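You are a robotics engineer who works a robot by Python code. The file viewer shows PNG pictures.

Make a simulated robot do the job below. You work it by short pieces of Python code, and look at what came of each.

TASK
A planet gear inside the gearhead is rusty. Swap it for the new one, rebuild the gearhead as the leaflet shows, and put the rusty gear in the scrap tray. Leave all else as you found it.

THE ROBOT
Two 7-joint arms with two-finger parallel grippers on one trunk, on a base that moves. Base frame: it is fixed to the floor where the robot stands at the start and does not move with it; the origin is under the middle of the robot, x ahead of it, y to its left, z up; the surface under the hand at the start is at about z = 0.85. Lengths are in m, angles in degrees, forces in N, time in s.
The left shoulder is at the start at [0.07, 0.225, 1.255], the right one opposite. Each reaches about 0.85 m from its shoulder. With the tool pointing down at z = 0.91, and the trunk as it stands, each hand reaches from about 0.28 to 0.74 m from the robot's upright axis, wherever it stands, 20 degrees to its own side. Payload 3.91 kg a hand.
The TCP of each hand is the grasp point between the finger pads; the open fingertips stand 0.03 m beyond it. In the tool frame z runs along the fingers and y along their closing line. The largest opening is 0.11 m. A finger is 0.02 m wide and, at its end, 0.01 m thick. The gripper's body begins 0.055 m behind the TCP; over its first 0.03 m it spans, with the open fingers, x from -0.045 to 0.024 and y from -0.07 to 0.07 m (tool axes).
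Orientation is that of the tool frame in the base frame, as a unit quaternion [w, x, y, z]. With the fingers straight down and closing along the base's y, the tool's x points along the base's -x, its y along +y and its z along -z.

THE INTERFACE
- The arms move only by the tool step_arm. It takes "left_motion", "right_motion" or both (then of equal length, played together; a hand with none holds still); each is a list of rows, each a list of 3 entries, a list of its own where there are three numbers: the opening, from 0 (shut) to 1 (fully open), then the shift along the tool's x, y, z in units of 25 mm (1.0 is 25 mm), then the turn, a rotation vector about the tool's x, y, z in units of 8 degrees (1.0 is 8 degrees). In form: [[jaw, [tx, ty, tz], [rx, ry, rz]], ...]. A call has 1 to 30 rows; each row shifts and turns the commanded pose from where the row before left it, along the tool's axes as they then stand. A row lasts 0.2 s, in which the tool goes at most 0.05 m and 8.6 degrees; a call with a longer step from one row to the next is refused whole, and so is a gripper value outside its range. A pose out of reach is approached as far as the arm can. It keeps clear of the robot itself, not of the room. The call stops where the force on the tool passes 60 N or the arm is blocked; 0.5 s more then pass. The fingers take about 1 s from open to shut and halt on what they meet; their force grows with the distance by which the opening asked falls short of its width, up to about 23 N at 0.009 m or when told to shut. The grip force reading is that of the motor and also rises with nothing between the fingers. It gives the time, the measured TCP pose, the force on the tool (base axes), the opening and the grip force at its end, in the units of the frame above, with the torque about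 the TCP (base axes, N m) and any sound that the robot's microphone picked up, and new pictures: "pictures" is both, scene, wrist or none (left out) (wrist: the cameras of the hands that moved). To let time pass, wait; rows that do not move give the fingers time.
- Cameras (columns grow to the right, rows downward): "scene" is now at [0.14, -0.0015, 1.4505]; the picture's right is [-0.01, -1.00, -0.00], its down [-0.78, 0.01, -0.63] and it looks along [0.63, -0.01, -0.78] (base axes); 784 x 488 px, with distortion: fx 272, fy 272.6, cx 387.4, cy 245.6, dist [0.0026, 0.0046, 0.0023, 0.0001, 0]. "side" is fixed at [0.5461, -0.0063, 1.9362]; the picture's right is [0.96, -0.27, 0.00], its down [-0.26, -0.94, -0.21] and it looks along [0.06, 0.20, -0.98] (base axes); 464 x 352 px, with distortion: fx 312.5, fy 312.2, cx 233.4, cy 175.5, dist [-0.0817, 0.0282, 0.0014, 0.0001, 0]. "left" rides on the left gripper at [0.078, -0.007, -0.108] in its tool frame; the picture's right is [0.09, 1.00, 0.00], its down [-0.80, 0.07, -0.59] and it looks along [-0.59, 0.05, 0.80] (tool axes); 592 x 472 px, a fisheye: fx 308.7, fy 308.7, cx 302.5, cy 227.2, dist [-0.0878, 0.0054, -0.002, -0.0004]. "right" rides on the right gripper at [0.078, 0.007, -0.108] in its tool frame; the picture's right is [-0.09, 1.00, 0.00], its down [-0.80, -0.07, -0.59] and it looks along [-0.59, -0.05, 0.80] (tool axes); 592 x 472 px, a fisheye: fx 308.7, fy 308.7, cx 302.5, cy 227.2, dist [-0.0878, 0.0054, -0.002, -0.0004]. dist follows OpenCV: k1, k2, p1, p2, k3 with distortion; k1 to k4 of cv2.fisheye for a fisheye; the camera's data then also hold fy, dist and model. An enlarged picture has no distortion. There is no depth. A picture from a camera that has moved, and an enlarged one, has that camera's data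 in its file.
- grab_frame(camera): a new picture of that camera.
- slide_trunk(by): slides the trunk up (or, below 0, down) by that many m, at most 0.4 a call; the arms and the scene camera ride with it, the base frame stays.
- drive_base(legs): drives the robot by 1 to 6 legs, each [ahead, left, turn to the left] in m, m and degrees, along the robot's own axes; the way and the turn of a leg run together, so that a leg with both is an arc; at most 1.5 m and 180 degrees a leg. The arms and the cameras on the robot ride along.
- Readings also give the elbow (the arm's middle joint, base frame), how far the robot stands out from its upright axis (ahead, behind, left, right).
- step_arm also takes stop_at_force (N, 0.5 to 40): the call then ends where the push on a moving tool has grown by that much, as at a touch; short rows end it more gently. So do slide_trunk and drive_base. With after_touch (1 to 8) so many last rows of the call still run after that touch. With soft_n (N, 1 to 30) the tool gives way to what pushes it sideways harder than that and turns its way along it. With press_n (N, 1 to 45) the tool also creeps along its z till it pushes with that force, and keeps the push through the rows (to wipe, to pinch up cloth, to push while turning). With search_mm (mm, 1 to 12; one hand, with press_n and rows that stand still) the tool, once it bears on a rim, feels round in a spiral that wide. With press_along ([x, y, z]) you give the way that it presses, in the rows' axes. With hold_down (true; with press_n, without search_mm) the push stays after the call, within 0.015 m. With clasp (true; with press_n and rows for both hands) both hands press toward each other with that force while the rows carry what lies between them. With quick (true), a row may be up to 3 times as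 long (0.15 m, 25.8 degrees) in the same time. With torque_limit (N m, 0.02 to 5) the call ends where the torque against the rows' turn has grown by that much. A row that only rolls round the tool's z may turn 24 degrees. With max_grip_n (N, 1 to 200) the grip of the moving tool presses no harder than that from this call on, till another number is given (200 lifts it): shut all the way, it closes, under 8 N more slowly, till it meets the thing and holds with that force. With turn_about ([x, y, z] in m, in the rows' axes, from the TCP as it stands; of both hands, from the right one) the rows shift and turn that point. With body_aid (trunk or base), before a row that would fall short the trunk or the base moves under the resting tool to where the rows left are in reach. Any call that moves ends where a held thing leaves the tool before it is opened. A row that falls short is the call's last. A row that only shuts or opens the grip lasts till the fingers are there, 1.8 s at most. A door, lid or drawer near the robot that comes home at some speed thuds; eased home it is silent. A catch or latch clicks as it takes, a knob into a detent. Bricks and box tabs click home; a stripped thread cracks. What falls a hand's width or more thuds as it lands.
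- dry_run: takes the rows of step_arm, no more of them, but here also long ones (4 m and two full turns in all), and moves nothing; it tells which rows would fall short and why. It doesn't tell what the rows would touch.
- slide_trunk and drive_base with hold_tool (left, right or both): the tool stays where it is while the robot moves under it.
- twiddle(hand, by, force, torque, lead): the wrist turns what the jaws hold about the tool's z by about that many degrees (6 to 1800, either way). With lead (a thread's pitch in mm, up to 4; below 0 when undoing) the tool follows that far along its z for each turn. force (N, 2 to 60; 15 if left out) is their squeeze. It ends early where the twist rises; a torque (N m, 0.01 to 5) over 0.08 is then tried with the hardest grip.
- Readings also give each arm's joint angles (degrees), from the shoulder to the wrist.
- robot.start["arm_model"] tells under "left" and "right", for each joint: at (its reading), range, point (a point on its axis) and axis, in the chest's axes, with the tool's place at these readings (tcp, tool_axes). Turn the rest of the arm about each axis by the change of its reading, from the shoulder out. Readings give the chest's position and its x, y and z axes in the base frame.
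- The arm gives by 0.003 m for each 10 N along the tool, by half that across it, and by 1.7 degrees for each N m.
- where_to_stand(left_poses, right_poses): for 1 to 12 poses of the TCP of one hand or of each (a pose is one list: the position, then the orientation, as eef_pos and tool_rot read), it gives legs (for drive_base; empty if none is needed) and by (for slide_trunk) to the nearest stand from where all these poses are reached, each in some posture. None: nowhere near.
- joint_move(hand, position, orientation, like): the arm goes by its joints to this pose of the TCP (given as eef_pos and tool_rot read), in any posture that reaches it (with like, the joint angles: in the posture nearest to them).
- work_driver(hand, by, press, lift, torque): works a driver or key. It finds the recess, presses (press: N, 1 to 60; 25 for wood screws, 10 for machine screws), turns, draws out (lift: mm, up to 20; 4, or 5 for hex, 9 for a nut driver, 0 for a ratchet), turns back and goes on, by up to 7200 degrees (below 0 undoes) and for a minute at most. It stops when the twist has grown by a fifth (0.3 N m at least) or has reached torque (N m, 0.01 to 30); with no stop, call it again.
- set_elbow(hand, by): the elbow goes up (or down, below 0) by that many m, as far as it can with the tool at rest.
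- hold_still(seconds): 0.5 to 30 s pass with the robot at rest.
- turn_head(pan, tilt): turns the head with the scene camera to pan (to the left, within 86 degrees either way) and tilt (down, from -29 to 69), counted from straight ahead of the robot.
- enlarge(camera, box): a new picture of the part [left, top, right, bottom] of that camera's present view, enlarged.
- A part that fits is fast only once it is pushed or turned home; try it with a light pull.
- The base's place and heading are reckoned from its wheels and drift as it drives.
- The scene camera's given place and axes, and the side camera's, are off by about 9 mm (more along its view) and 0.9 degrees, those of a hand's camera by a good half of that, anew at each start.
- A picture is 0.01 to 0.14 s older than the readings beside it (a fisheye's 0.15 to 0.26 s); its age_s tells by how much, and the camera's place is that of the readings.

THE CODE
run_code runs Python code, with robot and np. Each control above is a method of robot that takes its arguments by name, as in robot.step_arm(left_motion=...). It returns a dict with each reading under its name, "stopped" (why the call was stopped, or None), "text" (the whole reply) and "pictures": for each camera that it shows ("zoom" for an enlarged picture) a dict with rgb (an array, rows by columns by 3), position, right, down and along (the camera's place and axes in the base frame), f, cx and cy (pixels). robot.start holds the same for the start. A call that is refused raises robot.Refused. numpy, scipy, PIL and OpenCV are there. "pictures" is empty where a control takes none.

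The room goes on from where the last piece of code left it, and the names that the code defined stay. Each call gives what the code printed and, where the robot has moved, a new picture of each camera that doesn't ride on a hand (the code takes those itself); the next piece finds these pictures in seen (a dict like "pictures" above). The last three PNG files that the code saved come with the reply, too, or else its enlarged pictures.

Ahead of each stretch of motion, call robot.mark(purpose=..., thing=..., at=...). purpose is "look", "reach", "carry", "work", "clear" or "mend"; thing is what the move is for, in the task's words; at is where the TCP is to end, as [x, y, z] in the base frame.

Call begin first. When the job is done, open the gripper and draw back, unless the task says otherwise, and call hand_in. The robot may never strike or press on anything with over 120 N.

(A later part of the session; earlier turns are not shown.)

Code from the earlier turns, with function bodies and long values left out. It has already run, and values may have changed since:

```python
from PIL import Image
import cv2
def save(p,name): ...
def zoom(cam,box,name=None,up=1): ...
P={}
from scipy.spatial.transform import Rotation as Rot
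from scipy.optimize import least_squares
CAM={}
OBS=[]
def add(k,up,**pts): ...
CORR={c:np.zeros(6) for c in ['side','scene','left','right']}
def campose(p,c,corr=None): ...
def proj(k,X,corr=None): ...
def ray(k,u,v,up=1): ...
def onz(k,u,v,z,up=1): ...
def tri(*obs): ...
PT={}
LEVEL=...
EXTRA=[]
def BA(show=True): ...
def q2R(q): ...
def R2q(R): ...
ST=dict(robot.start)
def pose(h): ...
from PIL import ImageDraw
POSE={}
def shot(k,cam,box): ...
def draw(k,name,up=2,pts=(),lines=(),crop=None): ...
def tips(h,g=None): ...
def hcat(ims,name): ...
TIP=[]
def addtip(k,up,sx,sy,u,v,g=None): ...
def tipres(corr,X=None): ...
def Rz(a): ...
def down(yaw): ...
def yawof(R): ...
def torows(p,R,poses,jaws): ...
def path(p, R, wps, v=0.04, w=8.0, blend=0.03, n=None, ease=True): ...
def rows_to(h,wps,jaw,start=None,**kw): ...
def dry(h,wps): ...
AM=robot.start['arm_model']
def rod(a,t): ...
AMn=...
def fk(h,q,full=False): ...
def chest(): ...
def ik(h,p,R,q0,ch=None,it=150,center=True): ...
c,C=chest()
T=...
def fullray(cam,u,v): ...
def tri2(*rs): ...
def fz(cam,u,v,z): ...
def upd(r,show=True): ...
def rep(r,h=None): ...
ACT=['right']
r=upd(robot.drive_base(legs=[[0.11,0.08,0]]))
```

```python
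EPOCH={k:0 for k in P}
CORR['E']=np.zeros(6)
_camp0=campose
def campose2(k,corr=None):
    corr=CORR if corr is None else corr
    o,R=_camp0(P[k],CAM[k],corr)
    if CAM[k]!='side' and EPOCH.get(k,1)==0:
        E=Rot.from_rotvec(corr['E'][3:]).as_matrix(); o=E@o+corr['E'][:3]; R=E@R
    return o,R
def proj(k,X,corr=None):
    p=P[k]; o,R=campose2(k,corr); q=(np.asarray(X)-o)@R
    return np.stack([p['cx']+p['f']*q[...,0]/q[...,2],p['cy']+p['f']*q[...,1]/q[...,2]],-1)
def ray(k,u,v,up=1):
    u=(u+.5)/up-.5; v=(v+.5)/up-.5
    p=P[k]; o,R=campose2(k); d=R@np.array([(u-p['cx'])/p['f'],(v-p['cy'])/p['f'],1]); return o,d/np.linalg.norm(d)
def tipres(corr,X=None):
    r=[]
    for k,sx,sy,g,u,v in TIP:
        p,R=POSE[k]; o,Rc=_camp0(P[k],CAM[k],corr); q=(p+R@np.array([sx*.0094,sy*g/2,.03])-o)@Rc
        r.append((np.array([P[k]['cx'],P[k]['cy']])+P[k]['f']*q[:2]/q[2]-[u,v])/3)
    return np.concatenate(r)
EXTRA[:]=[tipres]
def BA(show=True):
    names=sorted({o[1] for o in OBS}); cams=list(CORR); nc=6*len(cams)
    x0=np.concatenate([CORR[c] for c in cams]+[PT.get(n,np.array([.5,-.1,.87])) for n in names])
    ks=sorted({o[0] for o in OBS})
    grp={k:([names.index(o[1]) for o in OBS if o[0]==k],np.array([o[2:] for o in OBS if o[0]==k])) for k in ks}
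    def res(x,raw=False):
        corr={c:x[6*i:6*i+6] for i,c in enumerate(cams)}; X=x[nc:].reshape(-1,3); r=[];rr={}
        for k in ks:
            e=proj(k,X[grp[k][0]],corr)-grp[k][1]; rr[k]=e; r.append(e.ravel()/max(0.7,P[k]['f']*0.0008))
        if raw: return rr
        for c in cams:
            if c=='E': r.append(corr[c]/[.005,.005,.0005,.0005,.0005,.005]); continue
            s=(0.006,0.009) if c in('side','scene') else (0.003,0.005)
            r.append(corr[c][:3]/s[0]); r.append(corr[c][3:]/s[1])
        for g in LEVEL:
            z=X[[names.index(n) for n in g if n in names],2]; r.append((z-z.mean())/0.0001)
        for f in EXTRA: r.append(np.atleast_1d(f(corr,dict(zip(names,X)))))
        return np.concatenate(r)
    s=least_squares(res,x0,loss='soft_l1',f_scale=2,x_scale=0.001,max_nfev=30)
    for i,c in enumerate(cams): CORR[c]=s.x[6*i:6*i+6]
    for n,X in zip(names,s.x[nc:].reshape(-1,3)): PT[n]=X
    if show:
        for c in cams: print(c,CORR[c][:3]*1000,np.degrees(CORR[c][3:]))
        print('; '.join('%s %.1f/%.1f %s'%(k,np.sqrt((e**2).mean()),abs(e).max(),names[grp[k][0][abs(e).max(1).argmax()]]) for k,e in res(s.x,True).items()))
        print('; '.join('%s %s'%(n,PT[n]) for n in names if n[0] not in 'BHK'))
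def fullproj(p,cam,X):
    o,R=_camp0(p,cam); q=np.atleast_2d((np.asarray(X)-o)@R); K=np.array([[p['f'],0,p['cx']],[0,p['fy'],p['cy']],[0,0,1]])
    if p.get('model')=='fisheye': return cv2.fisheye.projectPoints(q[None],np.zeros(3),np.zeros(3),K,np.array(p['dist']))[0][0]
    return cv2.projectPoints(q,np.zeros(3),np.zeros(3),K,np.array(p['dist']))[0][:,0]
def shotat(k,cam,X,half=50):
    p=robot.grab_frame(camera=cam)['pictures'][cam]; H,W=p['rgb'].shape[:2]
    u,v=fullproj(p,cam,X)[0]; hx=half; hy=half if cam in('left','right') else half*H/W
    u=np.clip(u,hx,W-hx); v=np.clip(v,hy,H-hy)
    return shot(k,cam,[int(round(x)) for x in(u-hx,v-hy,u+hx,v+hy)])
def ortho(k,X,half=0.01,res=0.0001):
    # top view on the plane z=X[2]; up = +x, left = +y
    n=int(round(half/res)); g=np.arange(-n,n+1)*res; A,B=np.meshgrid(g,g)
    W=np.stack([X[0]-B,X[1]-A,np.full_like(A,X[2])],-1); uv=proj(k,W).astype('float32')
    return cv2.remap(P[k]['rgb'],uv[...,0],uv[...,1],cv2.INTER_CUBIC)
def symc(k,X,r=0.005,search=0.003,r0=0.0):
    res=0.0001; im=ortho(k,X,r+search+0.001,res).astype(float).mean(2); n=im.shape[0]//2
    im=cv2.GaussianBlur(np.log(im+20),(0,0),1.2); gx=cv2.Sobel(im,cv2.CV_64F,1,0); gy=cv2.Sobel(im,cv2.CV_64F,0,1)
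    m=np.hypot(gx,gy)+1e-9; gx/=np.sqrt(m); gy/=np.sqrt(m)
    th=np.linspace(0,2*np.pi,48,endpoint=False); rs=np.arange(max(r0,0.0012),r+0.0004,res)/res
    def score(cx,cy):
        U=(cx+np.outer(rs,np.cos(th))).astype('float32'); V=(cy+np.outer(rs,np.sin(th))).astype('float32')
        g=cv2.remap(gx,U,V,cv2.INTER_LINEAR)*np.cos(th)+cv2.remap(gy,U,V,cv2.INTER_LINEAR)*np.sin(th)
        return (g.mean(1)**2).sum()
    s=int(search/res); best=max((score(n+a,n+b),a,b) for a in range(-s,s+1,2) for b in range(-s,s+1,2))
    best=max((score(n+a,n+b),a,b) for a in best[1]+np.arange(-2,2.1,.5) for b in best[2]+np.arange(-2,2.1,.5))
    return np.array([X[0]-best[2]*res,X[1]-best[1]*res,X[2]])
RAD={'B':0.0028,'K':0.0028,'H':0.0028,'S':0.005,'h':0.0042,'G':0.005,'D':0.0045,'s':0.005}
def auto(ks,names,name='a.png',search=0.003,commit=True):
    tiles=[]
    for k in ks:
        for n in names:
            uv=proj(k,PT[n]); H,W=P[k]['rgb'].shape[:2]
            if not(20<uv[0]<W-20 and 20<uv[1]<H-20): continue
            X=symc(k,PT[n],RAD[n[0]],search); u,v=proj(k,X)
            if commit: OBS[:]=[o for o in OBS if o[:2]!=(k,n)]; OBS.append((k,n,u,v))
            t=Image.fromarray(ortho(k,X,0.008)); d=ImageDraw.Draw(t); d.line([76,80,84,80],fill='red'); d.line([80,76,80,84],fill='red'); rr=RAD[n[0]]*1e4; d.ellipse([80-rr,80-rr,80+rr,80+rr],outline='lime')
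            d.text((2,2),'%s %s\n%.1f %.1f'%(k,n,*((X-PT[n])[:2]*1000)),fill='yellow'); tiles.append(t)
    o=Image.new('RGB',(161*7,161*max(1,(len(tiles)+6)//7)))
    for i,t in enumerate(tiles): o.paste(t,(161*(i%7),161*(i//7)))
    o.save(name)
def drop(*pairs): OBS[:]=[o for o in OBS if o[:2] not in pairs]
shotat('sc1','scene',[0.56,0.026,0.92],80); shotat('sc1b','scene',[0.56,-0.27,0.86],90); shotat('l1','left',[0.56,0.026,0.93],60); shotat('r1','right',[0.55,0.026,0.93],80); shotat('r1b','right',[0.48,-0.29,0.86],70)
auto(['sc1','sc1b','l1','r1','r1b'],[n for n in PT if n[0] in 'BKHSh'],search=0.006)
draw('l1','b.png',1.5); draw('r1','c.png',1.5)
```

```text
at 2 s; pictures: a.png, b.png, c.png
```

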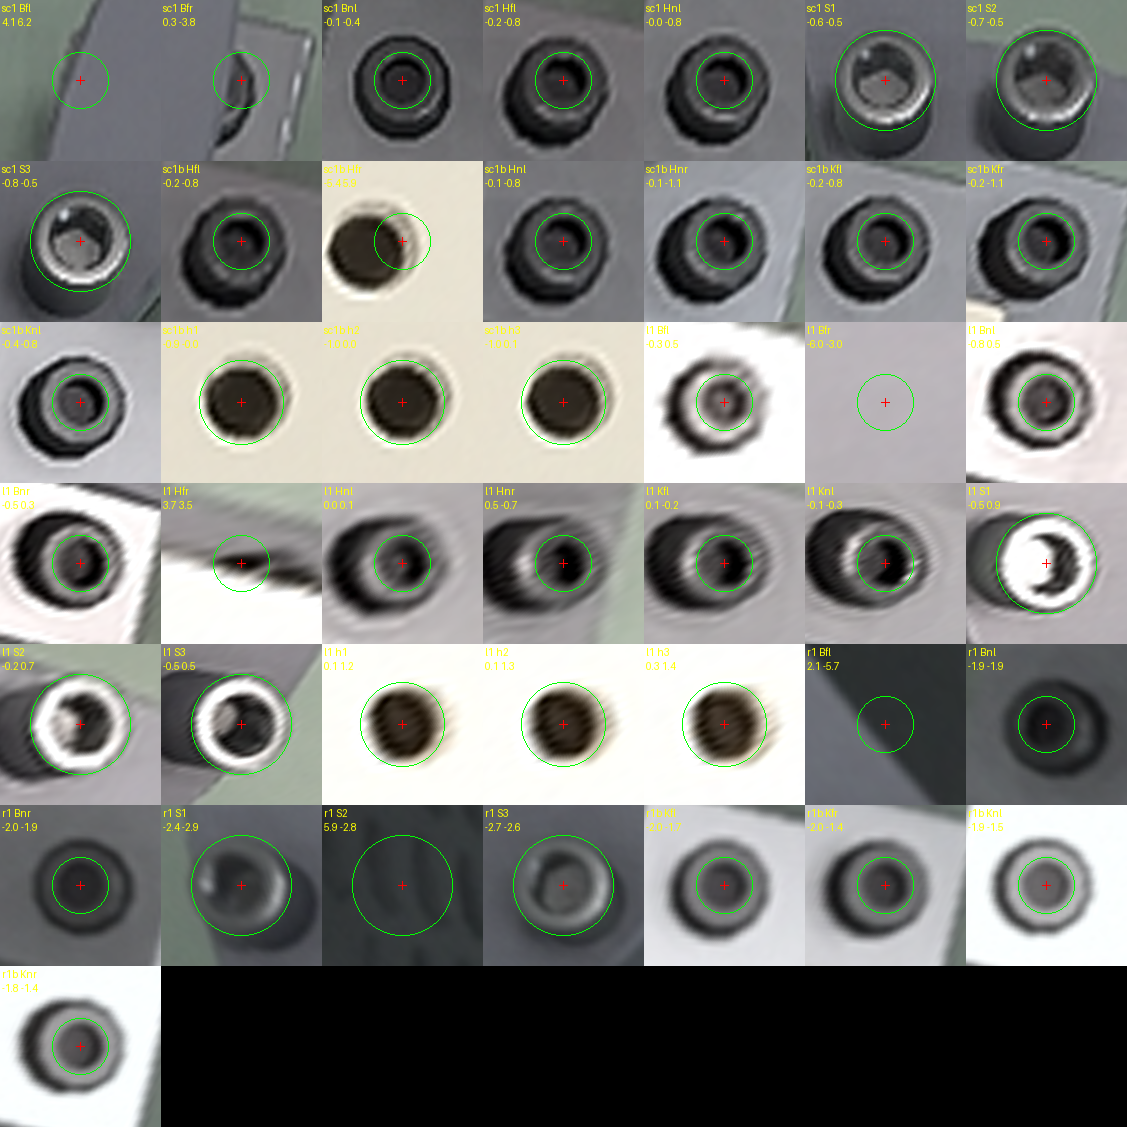

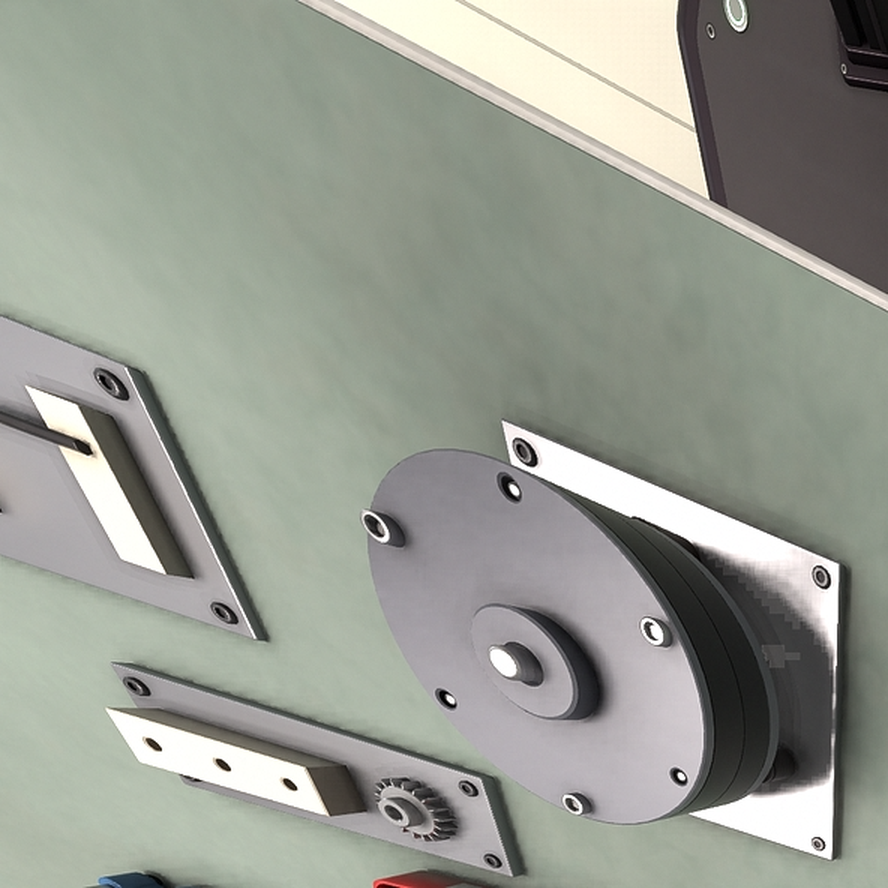

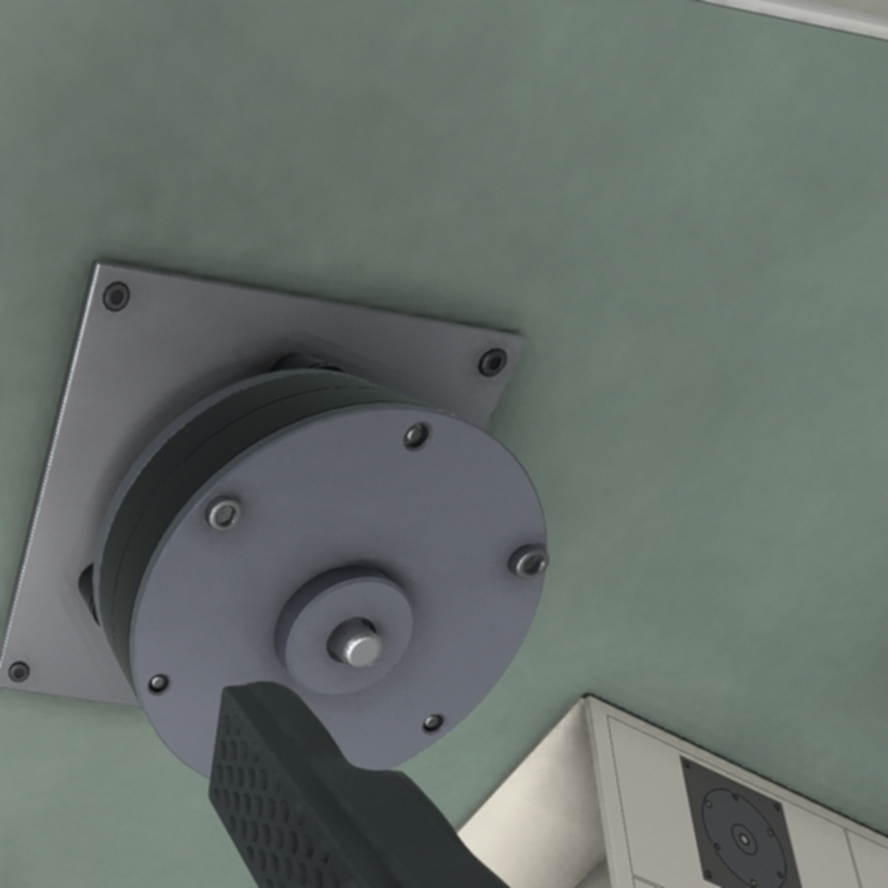

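```python
def relcam(k):
    p,R=POSE[k]; Rc=np.array([P[k]['right'],P[k]['down'],P[k]['along']]).T
    print(k,R.T@(P[k]['position']-p),Rot.from_matrix(R.T@Rc).as_rotvec(degrees=True),P[k]['position'],p)
for k in('l_f1','l1','r_f1','r1','r1b'): relcam(k)
print(P['sc_gh']['position'],P['sc_gh']['along'],P['sc1']['position'],P['sc1']['along'],P['r0']['position'],P['r_key']['position'])
drop(('sc1','Bfl'),('sc1','Bfr'),('sc1b','Hfr'),('l1','Bfr'),('l1','Hfr'),('r1','Bfl'),('r1','S2'),*[(k,n) for k in('sc1b','l1') for n in('h1','h2','h3')])
BA()
```

```text
l_f1 [ 0.079  -0.0067 -0.1096] [-29.4155 -26.9934  81.9155] [0.4552 0.1985 1.2823] [0.534  0.2052 1.1725]
l1 [ 0.0783 -0.0054 -0.109 ] [-29.3879 -26.9342  81.8368] [0.5634 0.2808 1.2808] [0.6413 0.2862 1.1715]
r_f1 [ 0.0743  0.0086 -0.1114] [-27.5475 -30.0269  91.4106] [ 0.3175 -0.1989  1.2927] [ 0.392  -0.2076  1.1814]
r1 [ 0.0748  0.0062 -0.1102] [-27.4414 -30.0684  91.4283] [ 0.4246 -0.12    1.2913] [ 0.4994 -0.1263  1.1811]
r1b [ 0.0748  0.0062 -0.1102] [-27.4414 -30.0684  91.4283] [ 0.4246 -0.12    1.2913] [ 0.4994 -0.1263  1.1811]
[ 0.14   -0.0015  1.4505] [ 0.6299 -0.0089 -0.7766] [0.2479 0.0793 1.4504] [ 0.6295 -0.0093 -0.777 ] [ 0.3175 -0.1989  1.2927] [ 0.3175 -0.1989  1.2927]
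side [-0.4904  4.1115 -3.4383] [0.058  0.1594 0.5412]
scene [-0.0951  3.9763  8.0689] [-0.353  -0.378  -0.1696]
left [-1.0713 -5.5813 -1.8227] [ 0.153  -0.1022  0.4673]
right [-2.5423 -2.1777  2.2478] [ 0.3317 -0.4386  0.0816]
E [-1.1344 -1.9946 -0.8179] [-0.0106  0.0055  0.0814]
l1 0.6/1.1 S1; l_gh 0.4/0.9 G; l_hold 0.3/0.7 Knr; r1 0.7/1.1 S3; r1b 0.7/0.9 Kfl; r_gh 0.5/0.9 S1; r_key 0.6/1.6 Knr; sc1 0.6/1.2 Hfl; sc1b 0.5/1.1 Hfl; sc_gh 0.5/1.4 D3; sc_key 0.3/0.5 Hnl; sc_key2 1.1/2.4 k5; side_gh 0.6/1.2 Bfr; side_hold 0.3/0.6 Hnl; side_key 0.3/0.6 Knl
D1 [0.5007 0.0376 0.9669]; D2 [0.5975 0.066  0.9669]; D3 [ 0.5739 -0.0325  0.9669]; G [ 0.646  -0.1976  0.8792]; S1 [0.5409 0.08   0.9722]; S2 [0.6142 0.01   0.9722]; S3 [ 0.5167 -0.0187  0.9723]; h1 [ 0.633  -0.2507  0.882 ]; h2 [ 0.6248 -0.2846  0.882 ]; h3 [ 0.6166 -0.3185  0.882 ]; k5 [ 0.4742 -0.2939  0.8713]; sh [0.5573 0.024  0.9914]
at 2 s; pictures: none, as the robot has not moved
```

```python
for k in('l_gh','l_hold'): POSE[k]=POSE['l_f1']
for k in('r_key','r_gh','r0'): POSE[k]=POSE['r_f1']
MOUNT={}
for h,k in(('left','l_f1'),('right','r_f1')):
    p,R=POSE[k]; o,Rc=_camp0(P[k],h); MOUNT[h]=(R.T@(o-p),R.T@Rc); CORR[h]=np.zeros(6)
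def mount(h,corr=None):
    x=(CORR if corr is None else corr)[h]; t,Rm=MOUNT[h]
    return t+Rm@x[:3],Rm@Rot.from_rotvec(x[3:]).as_matrix()
def campose2(k,corr=None):
    corr=CORR if corr is None else corr
    if CAM[k] in MOUNT:
        t,Rm=mount(CAM[k],corr); p,R=POSE[k]; o,R=p+R@t,R@Rm
    else: o,R=_camp0(P[k],CAM[k],corr)
    if CAM[k]!='side' and EPOCH.get(k,1)==0:
        E=Rot.from_rotvec(corr['E'][3:]).as_matrix(); o=E@o+corr['E'][:3]; R=E@R
    return o,R
def tipres(corr,X=None):
    r=[]
    for k,sx,sy,g,u,v in TIP:
        t,Rm=mount(CAM[k],corr); q=(np.array([sx*.0094,sy*g/2,.03])-t)@Rm
        r.append((np.array([P[k]['cx'],P[k]['cy']])+P[k]['f']*q[:2]/q[2]-[u,v])/3)
    return np.concatenate(r)
EXTRA[:]=[tipres]
def fullproj(p,cam,X):
    if cam in MOUNT:
        t,Rm=mount(cam); pp,R=pose(cam); o,R=pp+R@t,R@Rm
    else: o,R=_camp0(p,cam)
    q=np.atleast_2d((np.asarray(X)-o)@R); K=np.array([[p['f'],0,p['cx']],[0,p['fy'],p['cy']],[0,0,1]])
    if p.get('model')=='fisheye': return cv2.fisheye.projectPoints(q[None],np.zeros(3),np.zeros(3),K,np.array(p['dist']))[0][0]
    return cv2.projectPoints(q,np.zeros(3),np.zeros(3),K,np.array(p['dist']))[0][:,0]
BA(); print(tipres(CORR).reshape(-1,2)*3)
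tgt=[PT['S3'][0],PT['S3'][1],1.11]
q,e,m,el=ik('right',tgt,down(135),[120,26,-123,110,-60,20,40]); print(q,e,m,el)
r=upd(robot.joint_move(hand='right',position=tgt,orientation=R2q(down(135)),like=q.tolist()))
```

```text
side [-5.7576  0.5852 -5.885 ] [-0.0029  0.4528  0.5408]
scene [-5.8986  1.7382 11.3782] [-0.5351  0.0764 -0.081 ]
left [-0.3971 -0.7964  0.4853] [-0.2415  0.1106  0.1111]
right [ 0.419   0.2223 -0.4153] [ 0.0427 -0.1405  0.0184]
E [-1.3181  0.6845  1.2699] [ 0.0018 -0.0281 -0.0112]
l1 0.2/0.6 Bnl; l_gh 0.3/0.9 G; l_hold 0.2/0.3 Knl; r1 0.5/1.2 Bnl; r1b 0.6/1.0 Kfr; r_gh 0.5/1.2 Bnr; r_key 0.3/0.8 Kfr; sc1 0.7/1.4 Bnl; sc1b 0.3/0.5 Hfl; sc_gh 0.5/1.2 D3; sc_key 0.2/0.4 h1; sc_key2 0.5/0.7 Knr; side_gh 0.5/1.1 sh; side_hold 0.2/0.5 Hnr; side_key 0.4/0.7 k5
D1 [0.5008 0.0398 0.9682]; D2 [0.5979 0.0678 0.9682]; D3 [ 0.5739 -0.0305  0.9682]; G [ 0.6468 -0.1969  0.8789]; S1 [0.5411 0.0819 0.9741]; S2 [0.6139 0.0118 0.9741]; S3 [ 0.5169 -0.0162  0.9741]; h1 [ 0.6338 -0.2503  0.8814]; h2 [ 0.6256 -0.2844  0.8814]; h3 [ 0.6172 -0.3184  0.8814]; k5 [ 0.4744 -0.2935  0.8696]; sh [0.5573 0.0262 0.9933]
[[ 0.7314  0.6691]
 [-0.0896 -1.0341]
 [-0.6492 -0.1633]
 [ 0.3164 -1.671 ]
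 [-0.6605  2.1365]
 [-0.351   1.9995]
 [ 0.7086 -0.6043]
 [-0.0943 -1.806 ]]
[ 139.096    26.1194 -122.8847  116.7138  -62.9081   34.8628   41.2185] 5.904929192211682e-17 21.091918928857652 [ 0.3669 -0.2604  1.4566]
Traceback (most recent call last):
  File "code16", line 35, in <module>
    r=upd(robot.joint_move(hand='right',position=tgt,orientation=R2q(down(135)),like=q.tolist()))
          ~~~~~~~~~~~~~~~~^^^^^^^^^^^^^^^^^^^^^^^^^^^^^^^^^^^^^^^^^^^^^^^^^^^^^^^^^^^^^^^^^^^^^^
Refused: it found no way there; nothing moved
at 2 s; pictures: scene, side
```

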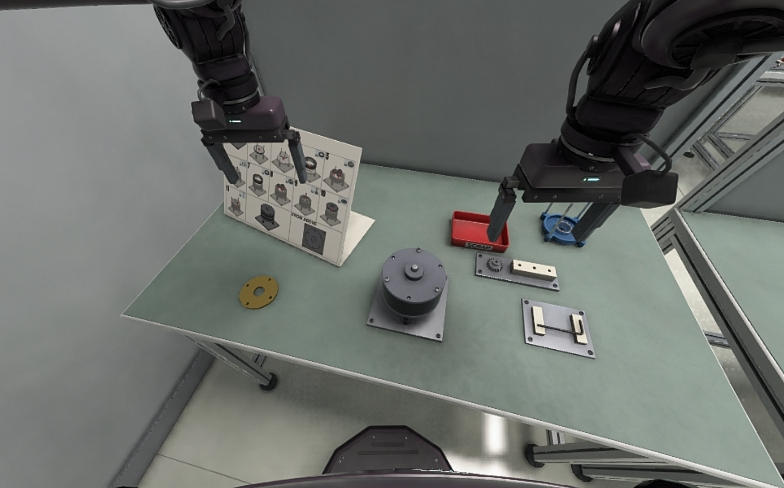

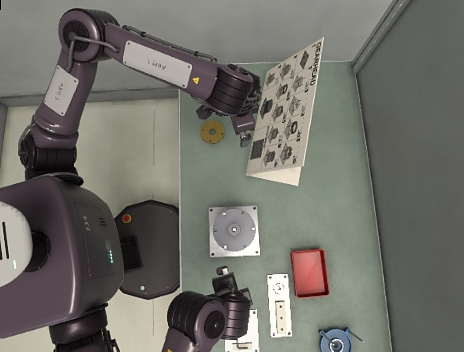

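```python
c,C=chest(); q0=np.array(ST['right_joint angles'])
def jpath(q0,q1,h='right'):
    out=[]
    for s in np.linspace(0,1,11):
        t,R,pts,_=fk(h,q0+(q1-q0)*s,True); out.append(np.r_[c+C@t,(C@R)[:,2],c+C@pts[3]])
    return np.array(out)
print(jpath(q0,q).round(2))
rng=np.random.default_rng(0); sols=[]
rg=AMn['right']['rg']
for i in range(150):
    qq,e,m,el=ik('right',tgt,down(135),rng.uniform(rg[:,0],rg[:,1]),center=False,it=60)
    if e<1e-4: sols.append((qq,m,el))
p0=pose('right')[0]; out=[]
for qq,m,el in sols:
    J=jpath(q0,qq)[:,:3]; d=np.array(tgt)-p0; s=np.clip((J-p0)@d/(d@d),0,1); dev=np.linalg.norm(J-p0-s[:,None]*d,axis=1).max()
    out.append((dev,J[:,2].min(),m,qq.round(0),el.round(2)))
for o in sorted(out,key=lambda o:o[0])[:25]: print('%.2f %.2f %.0f'%o[:3],o[3],o[4])
```

```text
[[ 0.5  -0.13  1.18  0.    0.   -1.    0.28 -0.33  1.46]
 [ 0.5  -0.19  1.2   0.1   0.13 -0.99  0.22 -0.38  1.44]
 [ 0.5  -0.23  1.2   0.19  0.3  -0.93  0.17 -0.41  1.39]
 [ 0.5  -0.23  1.18  0.23  0.49 -0.84  0.16 -0.43  1.33]
 [ 0.51 -0.19  1.17  0.21  0.65 -0.73  0.18 -0.44  1.27]
 [ 0.52 -0.13  1.16  0.11  0.75 -0.65  0.23 -0.44  1.24]
 [ 0.52 -0.06  1.16 -0.03  0.78 -0.63  0.29 -0.42  1.24]
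 [ 0.51  0.    1.16 -0.15  0.7  -0.7   0.35 -0.39  1.26]
 [ 0.49  0.04  1.14 -0.2   0.54 -0.82  0.38 -0.35  1.32]
 [ 0.49  0.03  1.12 -0.14  0.29 -0.95  0.39 -0.31  1.39]
 [ 0.52 -0.02  1.11 -0.   -0.   -1.    0.37 -0.26  1.46]]
0.10 1.11 15 [ 147.   21. -132.  118.  -51.   39.   45.] [ 0.34 -0.24  1.49]
0.10 1.11 17 [ 146.   22. -130.  118.  -53.   38.   44.] [ 0.35 -0.24  1.48]
0.10 1.11 20 [ 143.   24. -127.  117.  -58.   37.   43.] [ 0.36 -0.25  1.47]
0.11 1.11 23 [ 140.   25. -124.  117.  -61.   35.   42.] [ 0.36 -0.26  1.46]
0.11 1.11 11 [ 150.   19. -136.  119.  -45.   40.   47.] [ 0.33 -0.23  1.5 ]
0.12 1.11 2 [ 123.   31. -104.  114.  -82.   27.   36.] [ 0.4  -0.28  1.39]
0.13 1.11 0 [ 121.   32. -102.  114.  -84.   26.   36.] [ 0.41 -0.28  1.39]
0.13 1.11 0 [ 121.   32. -102.  114.  -84.   26.   36.] [ 0.41 -0.29  1.39]
0.13 1.11 0 [ 121.   32. -102.  114.  -84.   26.   36.] [ 0.41 -0.29  1.39]
0.13 1.11 0 [ 121.   32. -102.  114.  -84.   26.   36.] [ 0.41 -0.29  1.39]
0.13 1.11 0 [ 121.   32. -102.  114.  -84.   26.   36.] [ 0.41 -0.29  1.39]
0.13 1.11 0 [ 121.   32. -102.  114.  -84.   26.   36.] [ 0.41 -0.29  1.39]
0.13 1.11 0 [ 121.   32. -102.  114.  -84.   26.   36.] [ 0.41 -0.29  1.39]
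0.13 1.11 0 [ 121.   32. -102.  114.  -84.   26.   36.] [ 0.41 -0.29  1.39]
0.13 1.11 0 [ 121.   32. -102.  114.  -84.   26.   36.] [ 0.41 -0.29  1.39]
0.13 1.11 0 [ 121.   32. -102.  114.  -84.   26.   36.] [ 0.41 -0.29  1.39]
0.13 1.11 0 [ 121.   32. -102.  114.  -84.   26.   36.] [ 0.41 -0.29  1.39]
0.13 1.11 0 [ 121.   32. -102.  114.  -84.   26.   36.] [ 0.41 -0.29  1.39]
0.13 1.11 0 [ 121.   32. -102.  114.  -84.   26.   36.] [ 0.41 -0.29  1.39]
0.13 1.11 0 [ 121.   32. -102.  114.  -84.   26.   36.] [ 0.41 -0.29  1.39]
0.13 1.11 0 [ 121.   32. -102.  114.  -84.   25.   36.] [ 0.41 -0.29  1.39]
0.16 1.10 0 [ 159.   10. -147.  120.  -27.   43.   55.] [ 0.3  -0.18  1.53]
0.16 1.10 0 [ 159.   10. -147.  120.  -27.   43.   55.] [ 0.3  -0.18  1.53]
at 2 s; pictures: none, as the robot has not moved
```

```python
for yaw in(45,135):
  for t in ([0.517,-0.016,1.11],[0.517,-0.016,1.0],[0.614,0.012,1.0],[0.541,0.082,1.0],[0.5,-0.2,1.1],[0.5,-0.3,1.1]):
    r=dry('right',[(t,down(yaw))]); print(yaw,t,r['text'])
print(robot.where_to_stand(right_poses=[list(t)+R2q(down(135)) for t in T.values()])['text'])
```

```text
45 [0.517, -0.016, 1.11] right hand would fall short: row 1 (row 1: joint 2, 5 at its end (1 is at the shoulder); short by 0.012 m and 4.0 degrees; another posture of the arm reaches the last pose; with body_aid the robot looks for a place from which the rows are in reach)
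45 [0.517, -0.016, 1.0] right hand would fall short: row 1 (row 1: joint 1, 2 at its end (1 is at the shoulder); short by 0.028 m and 6.0 degrees; another posture of the arm reaches the last pose; with body_aid the robot looks for a place from which the rows are in reach)
45 [0.614, 0.012, 1.0] right hand would fall short: row 1 (row 1: joint 1, 2, 5 at its end (1 is at the shoulder); short by 0.103 m and 18.0 degrees; another posture of the arm reaches the last pose; with body_aid the robot looks for a place from which the rows are in reach)
45 [0.541, 0.082, 1.0] right hand would fall short: row 1 (row 1: joint 2, 5 at its end (1 is at the shoulder); short by 0.139 m and 22.0 degrees; another posture of the arm reaches the last pose; with body_aid the robot looks for a place from which the rows are in reach)
45 [0.5, -0.2, 1.1] every row is in reach
45 [0.5, -0.3, 1.1] every row is in reach
135 [0.517, -0.016, 1.11] right hand would fall short: row 1 (row 1: joint 2, 5 at its end (1 is at the shoulder); short by 0.007 m and 6.0 degrees; another posture of the arm reaches the last pose; with body_aid the robot looks for a place from which the rows are in reach)
135 [0.517, -0.016, 1.0] right hand would fall short: row 1 (row 1: joint 1, 2 at its end (1 is at the shoulder); short by 0.021 m and 13.0 degrees; another posture of the arm reaches the last pose; with body_aid the robot looks for a place from which the rows are in reach)
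135 [0.614, 0.012, 1.0] right hand would fall short: row 1 (row 1: joint 1, 2, 5 at its end (1 is at the shoulder); short by 0.102 m and 54.0 degrees; another posture of the arm reaches the last pose; with body_aid the robot looks for a place from which the rows are in reach)
135 [0.541, 0.082, 1.0] right hand would fall short: row 1 (row 1: joint 2, 5 at its end (1 is at the shoulder); short by 0.14 m and 67.0 degrees; another posture of the arm reaches the last pose; with body_aid the robot looks for a place from which the rows are in reach)
135 [0.5, -0.2, 1.1] every row is in reach
135 [0.5, -0.3, 1.1] every row is in reach
legs: [[0.075, 0.0, 0.0]]
by: 0.0
at 2 s; pictures: scene, side
```

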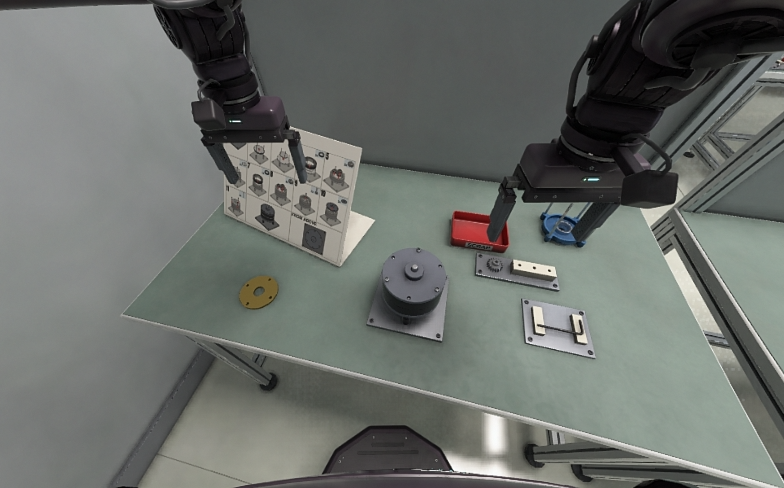

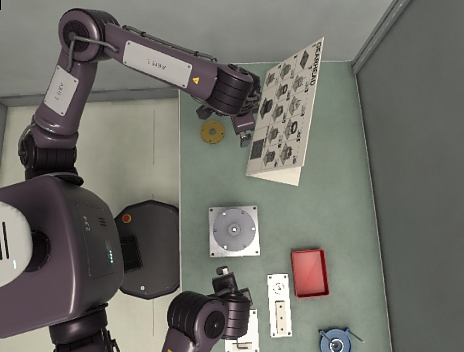

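```python
print(sorted({tuple(np.sign(s[0][[0,2,4,5]]).astype(int)) for s in sols}))
done=False
for t,yaw in (([0.517,-0.03,1.13],135),([0.517,-0.03,1.13],90),([0.517,-0.06,1.13],135),([0.517,-0.06,1.13],45),([0.51,-0.10,1.14],135),([0.51,-0.10,1.14],45),([0.51,-0.126,1.15],90),([0.51,-0.126,1.15],10)):
    q,e,m,el=ik('right',t,down(yaw),[120,26,-123,110,-60,20,40])
    try:
        r=upd(robot.joint_move(hand='right',position=t,orientation=R2q(down(yaw)),like=q.tolist())); print('ok',t,yaw); done=True; break
    except robot.Refused as ex: print(t,yaw,q.round(0),ex)
```

```text
[(np.int64(1), np.int64(-1), np.int64(-1), np.int64(1))]
[0.517, -0.03, 1.13] 135 [ 143.   28. -124.  117.  -65.   38.   39.] it found no way there; nothing moved
[0.517, -0.03, 1.13] 90 [ 143.   28. -124.  117.  -65.   38.   84.] it found no way there; nothing moved
[0.517, -0.06, 1.13] 135 [ 144.   33. -126.  118.  -67.   37.   34.] it found no way there; nothing moved
[0.517, -0.06, 1.13] 45 [ 144.   33. -126.  118.  -67.   37.  124.] it found no way there; nothing moved
[0.51, -0.1, 1.14] 135 [ 148.   39. -129.  121.  -71.   37.   28.] it found no way there; nothing moved
[0.51, -0.1, 1.14] 45 [ 148.   39. -129.  121.  -71.   37.  118.] it found no way there; nothing moved
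[0.51, -0.126, 1.15] 90 [ 151.   43. -131.  120.  -74.   38.   67.] it found no way there; nothing moved
[0.51, -0.126, 1.15] 10 [ 151.   43. -131.  120.  -74.   38.  147.] it found no way there; nothing moved
at 2 s; pictures: scene, side
```

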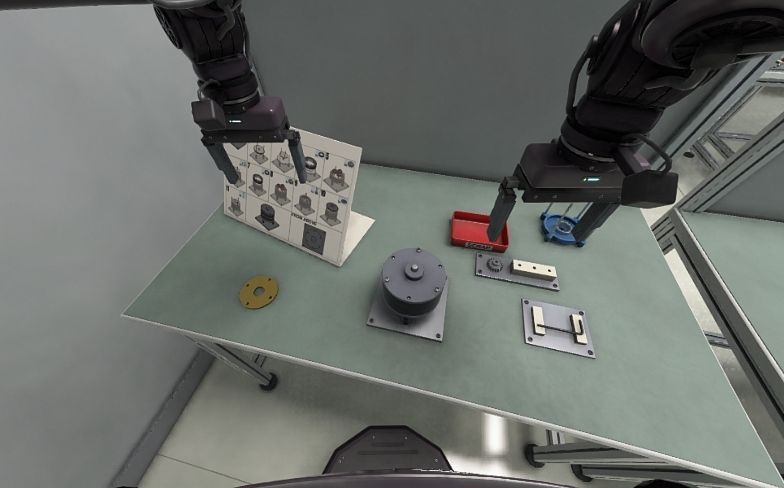

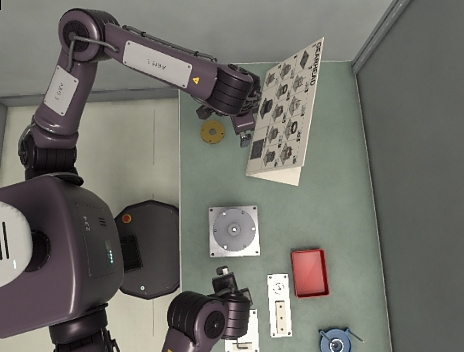

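```python
q1,e,m,el=ik('right',tgt,down(135),[120,26,-123,110,-60,20,40])
for s in (0.9,0.8,0.7,0.6):
    q=q0+(q1-q0)*s; t,R=fk('right',q); t=c+C@t; R=C@R
    try:
        r=upd(robot.joint_move(hand='right',position=t.tolist(),orientation=R2q(R),like=q.tolist())); print('ok',s,q); break
    except robot.Refused as ex: print(s,t,q.round(0),ex)
```

```text
t=8.0 right tip [0.4851 0.041  1.089 ] yaw 125.1 z [-0.1469  0.2932 -0.9447] gap 0.1098 gf 0.0 F [-0.6, 0.2, 0.6] T [0.0, 0.03, 0.0] q [120.3, 37.9, -102.3, 117.7, -66.7, 34.7, 52.6]
ok 0.9 [ 122.9064   37.2974 -105.7462  117.1524  -64.1873   35.7465   52.7667]
at 8 s; pictures: scene, side
```

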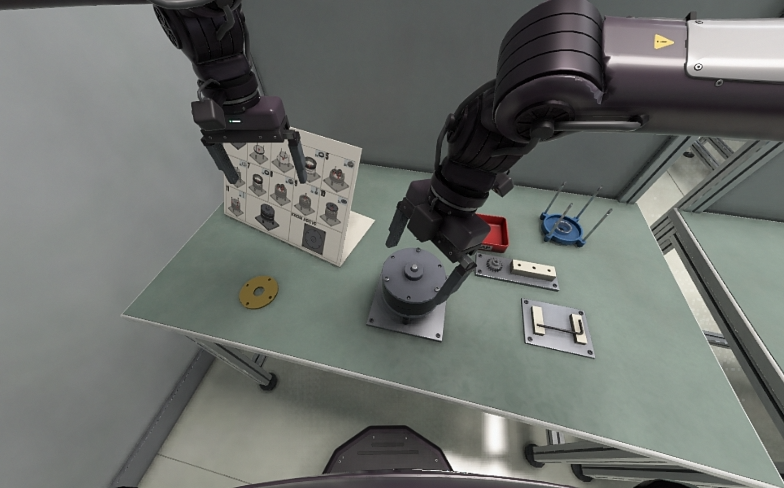

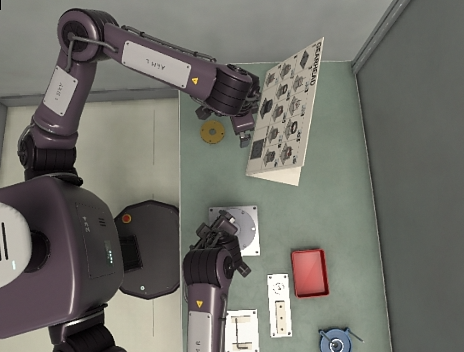

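```python
shotat('r2','right',[0.557,0.026,0.95],110); draw('r2','b.png',1.5)
def tipgoal(x,y,z,yaw): return (np.array([x,y,z+0.03]),down(yaw))
def go(h,wps,jaw,show=True,check=True,pk={},**kw):
    rows=rows_to(h,wps,jaw,**pk)
    out=None
    if check and len(rows)<=30:
        d=robot.dry_run(**{h+'_motion':rows})
        if 'every row is in reach' not in d['text']: print('DRY:',d['text']); raise RuntimeError('out of reach')
    for i in range(0,len(rows),30):
        out=upd(robot.step_arm(**{h+'_motion':rows[i:i+30]},**kw),show=False)
        if out.get('stopped'): break
    if show: rep(out,h)
    return out
S=PT['S3']
robot.mark(purpose='reach',thing='gearhead cover screw',at=[S[0],S[1],0.999])
r=go('right',[tipgoal(S[0],S[1],1.03,135),tipgoal(S[0],S[1],0.992,135)],0.2,pk=dict(v=0.025))
shotat('r3','right',[0.54,0.005,0.97],110); shotat('r3t','right',S+[0,0,.01],50)
auto(['r2','r3','r3t'],[n for n in PT if n[0] in 'BS'],search=0.004)
draw('r3t','c.png',2,tips('right'))
```

```text
t=10.1 right tip [ 0.5172 -0.0171  0.9923] yaw 134.8 z [-0.0015 -0.0037 -1.    ] gap 0.022 gf 0.1 F [-0.1, -0.2, 0.1] T [-0.01, -0.01, -0.02] q [119.2, 29.0, -116.4, 117.0, -68.6, 17.2, 40.4]
  > right joints allow a turn about the tool's z of: [130.0, -220.0]
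at 10 s; pictures: scene, side, b.png, a.png, c.png
```

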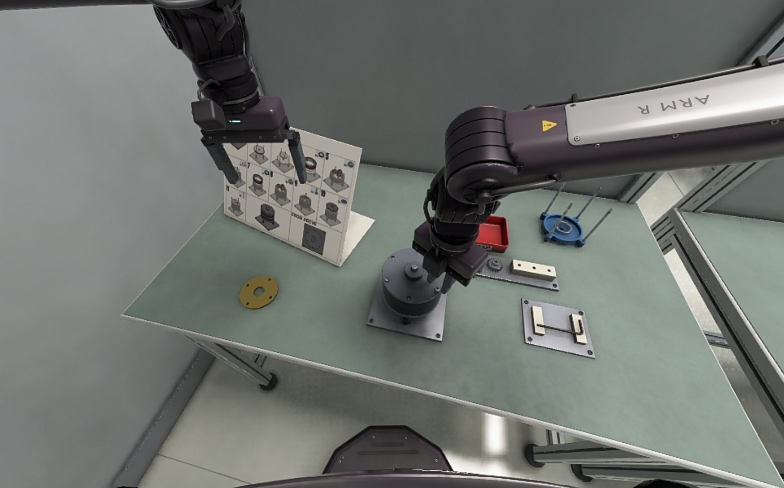

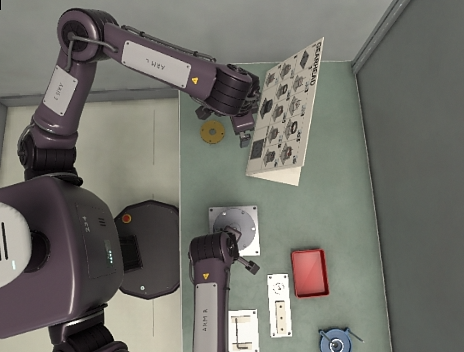

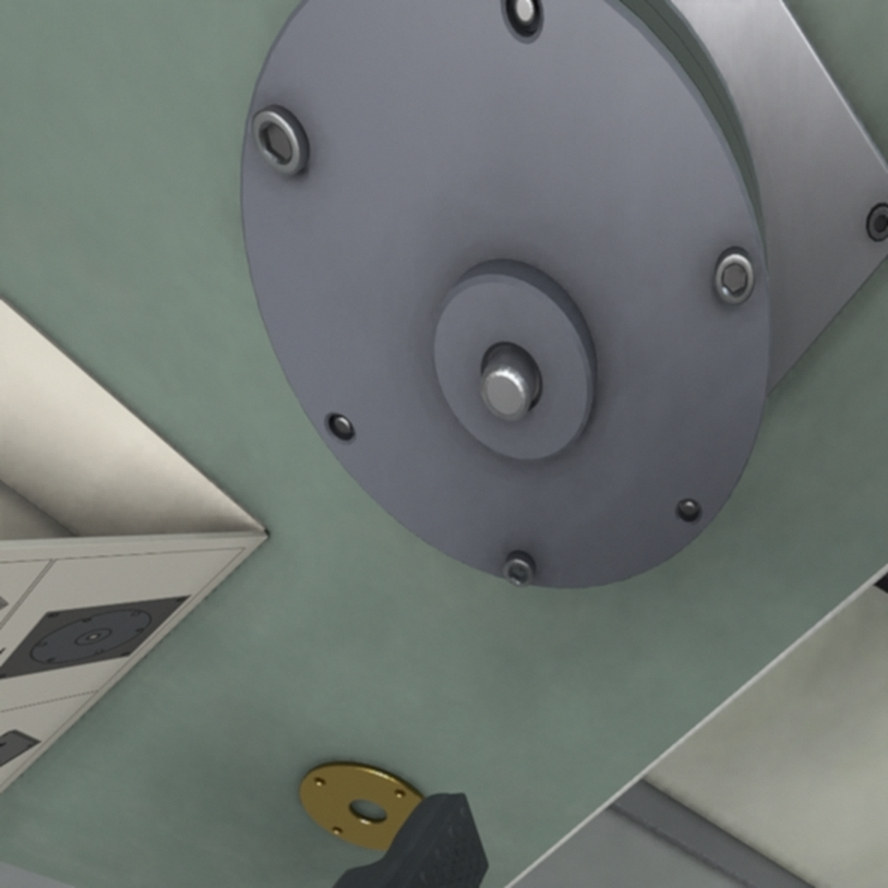

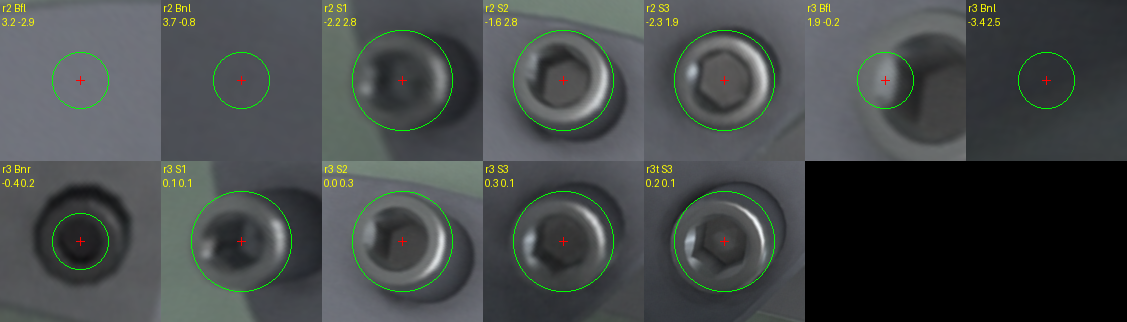

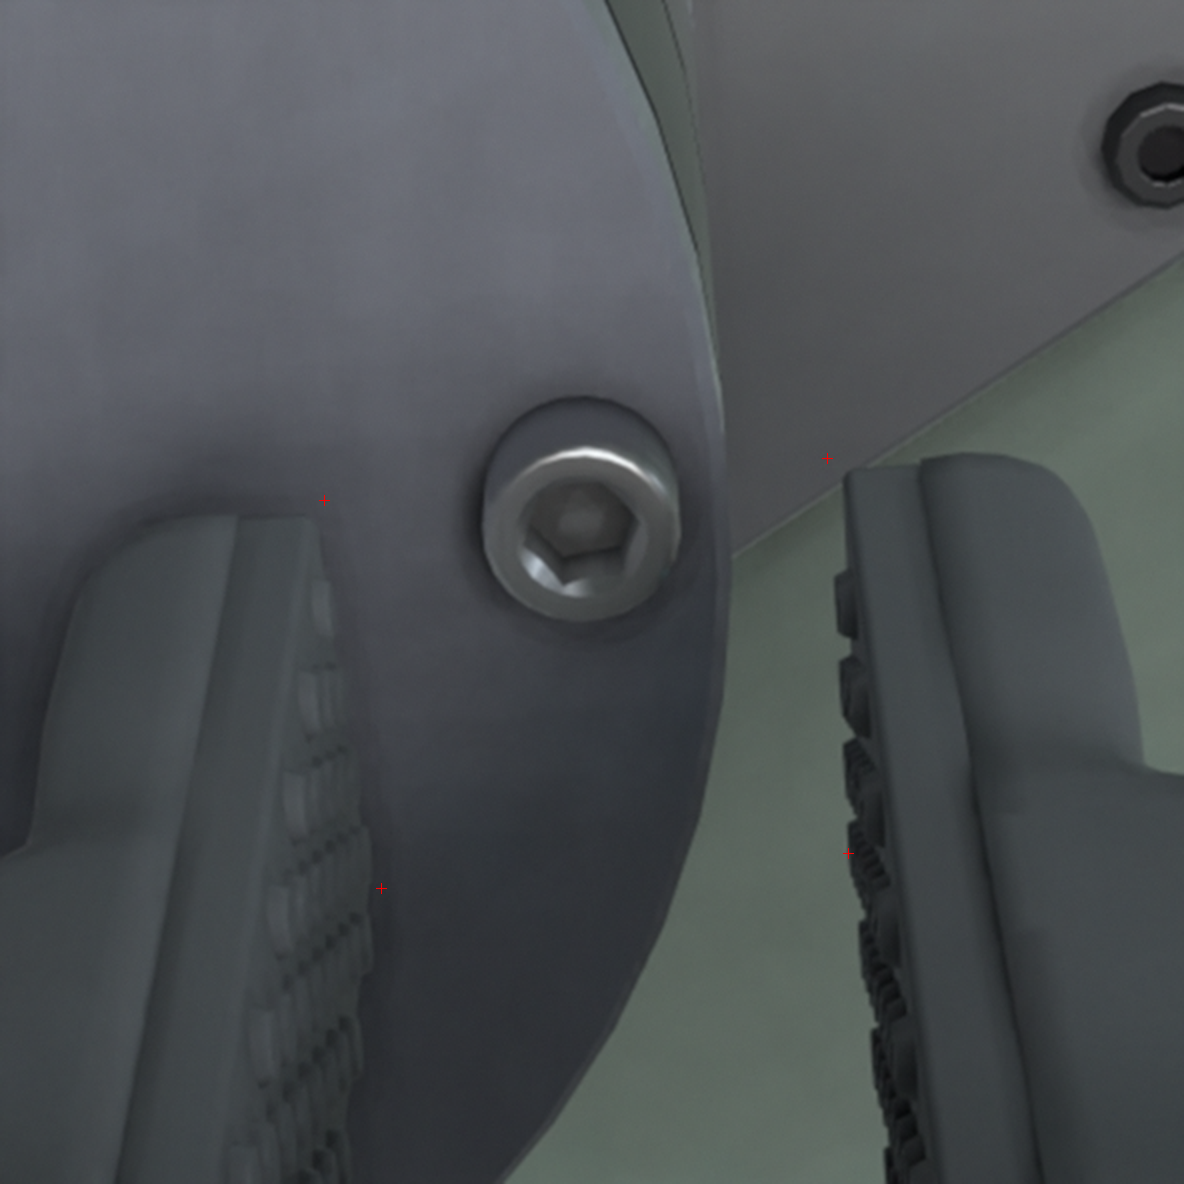

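```python
OBS[:]=[o for o in OBS if o[0]!='r2']; drop(('r3','Bfl'),('r3','Bnl'))
addtip('r3t',2,1,-1,316,516); addtip('r3t',2,1,1,845,470)
def tipres(corr,X=None):
    r=[]
    for k,sx,sy,g,u,v in TIP:
        t,Rm=mount(CAM[k],corr); q=(np.array([sx*.0094,sy*(g/2+.0007),.03])-t)@Rm
        r.append((np.array([P[k]['cx'],P[k]['cy']])+P[k]['f']*q[:2]/q[2]-[u,v])/3)
    return np.concatenate(r)
EXTRA[:]=[tipres]
BA(); print(tipres(CORR).reshape(-1,2)*3)
S=PT['S3']
r=go('right',[tipgoal(S[0],S[1],0.973,135)],0.16,pk=dict(v=0.008))
r=go('right',[tipgoal(S[0],S[1],0.964,135)],0.16,pk=dict(v=0.001,ease=False),stop_at_force=3)
shotat('r4','right',S,50); draw('r4','c.png',2,tips('right'))
shotat('l2','left',S,35); draw('l2','b.png',2,tips('right'))
print(symc('r4',S))
```

```text
side [-6.707   0.6903 -7.2058] [0.0185 0.5062 0.4657]
scene [-5.6765  1.9348 10.6016] [-0.4414  0.0549 -0.1274]
left [-0.5092 -0.9028 -0.9152] [-0.3485  0.1599  0.0407]
right [ 0.4427  0.0866 -1.4991] [-0.1092 -0.1314 -0.0225]
E [-1.3393  0.7985  1.1975] [-0.0003 -0.0176 -0.034 ]
l1 0.3/0.8 Bnr; l_gh 0.4/1.0 G; l_hold 0.2/0.3 Knr; r1 0.6/1.0 Bnl; r1b 0.6/0.9 Kfl; r3 0.5/1.0 Bnr; r3t 0.6/0.8 S3; r_gh 0.6/1.5 Bnr; r_key 0.4/0.8 Kfr; sc1 0.7/1.3 Bnl; sc1b 0.3/0.6 Knl; sc_gh 0.5/1.1 D3; sc_key 0.3/0.4 h1; sc_key2 0.5/0.7 Kfl; side_gh 0.5/1.1 sh; side_hold 0.2/0.5 Hnr; side_key 0.4/0.9 k5
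D1 [0.5009 0.0398 0.9693]; D2 [0.598  0.0678 0.9693]; D3 [ 0.5741 -0.0305  0.9693]; G [ 0.6474 -0.1969  0.8801]; S1 [0.5411 0.0818 0.9751]; S2 [0.614  0.0118 0.9751]; S3 [ 0.5172 -0.0164  0.9751]; h1 [ 0.6344 -0.2504  0.8825]; h2 [ 0.6262 -0.2845  0.8825]; h3 [ 0.6179 -0.3185  0.8825]; k5 [ 0.4749 -0.2936  0.8704]; sh [0.5573 0.0262 0.9944]
[[-2.7175 -0.2799]
 [-3.6292 -3.1216]
 [ 2.1694 -0.6797]
 [ 2.8341 -3.2412]
 [-3.0229  1.2507]
 [-2.8862 -0.165 ]
 [ 2.2162  0.0603]
 [ 1.399  -2.5316]
 [-2.0494 -1.7389]
 [-1.3416 -0.5493]]
t=11.4 right tip [ 0.5187 -0.0175  0.9727] yaw 134.8 z [ 0.0078  0.0032 -1.    ] gap 0.0181 gf 0.1 F [0.6, 0.0, 0.6] T [0.02, 0.01, -0.01] q [117.6, 28.5, -118.5, 116.7, -66.1, 14.6, 40.4]
  > right joints allow a turn about the tool's z of: [130.0, -220.0]
t=12.8 right tip [ 0.5182 -0.0165  0.9702] yaw 135.0 z [ 0.0008  0.0018 -1.    ] gap 0.0183 gf 0.5 F [-0.4, -0.4, -0.2] T [0.01, -0.01, -0.02] q [117.3, 28.2, -118.5, 116.5, -66.1, 14.6, 40.4]
STOPPED stopped in row 5 (right hand): the force on the tool changed by as much as was asked; the commanded pose now lies on the row's line, as far along as the tool got
  > right joints allow a turn about the tool's z of: [130.0, -220.0]
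  > stopped in row 5 (right hand): the force on the tool changed by as much as was asked; the commanded pose now lies on the row's line, as far along as the tool got
[ 0.5176 -0.018   0.9751]
at 13 s; pictures: scene, side, c.png, b.png
```

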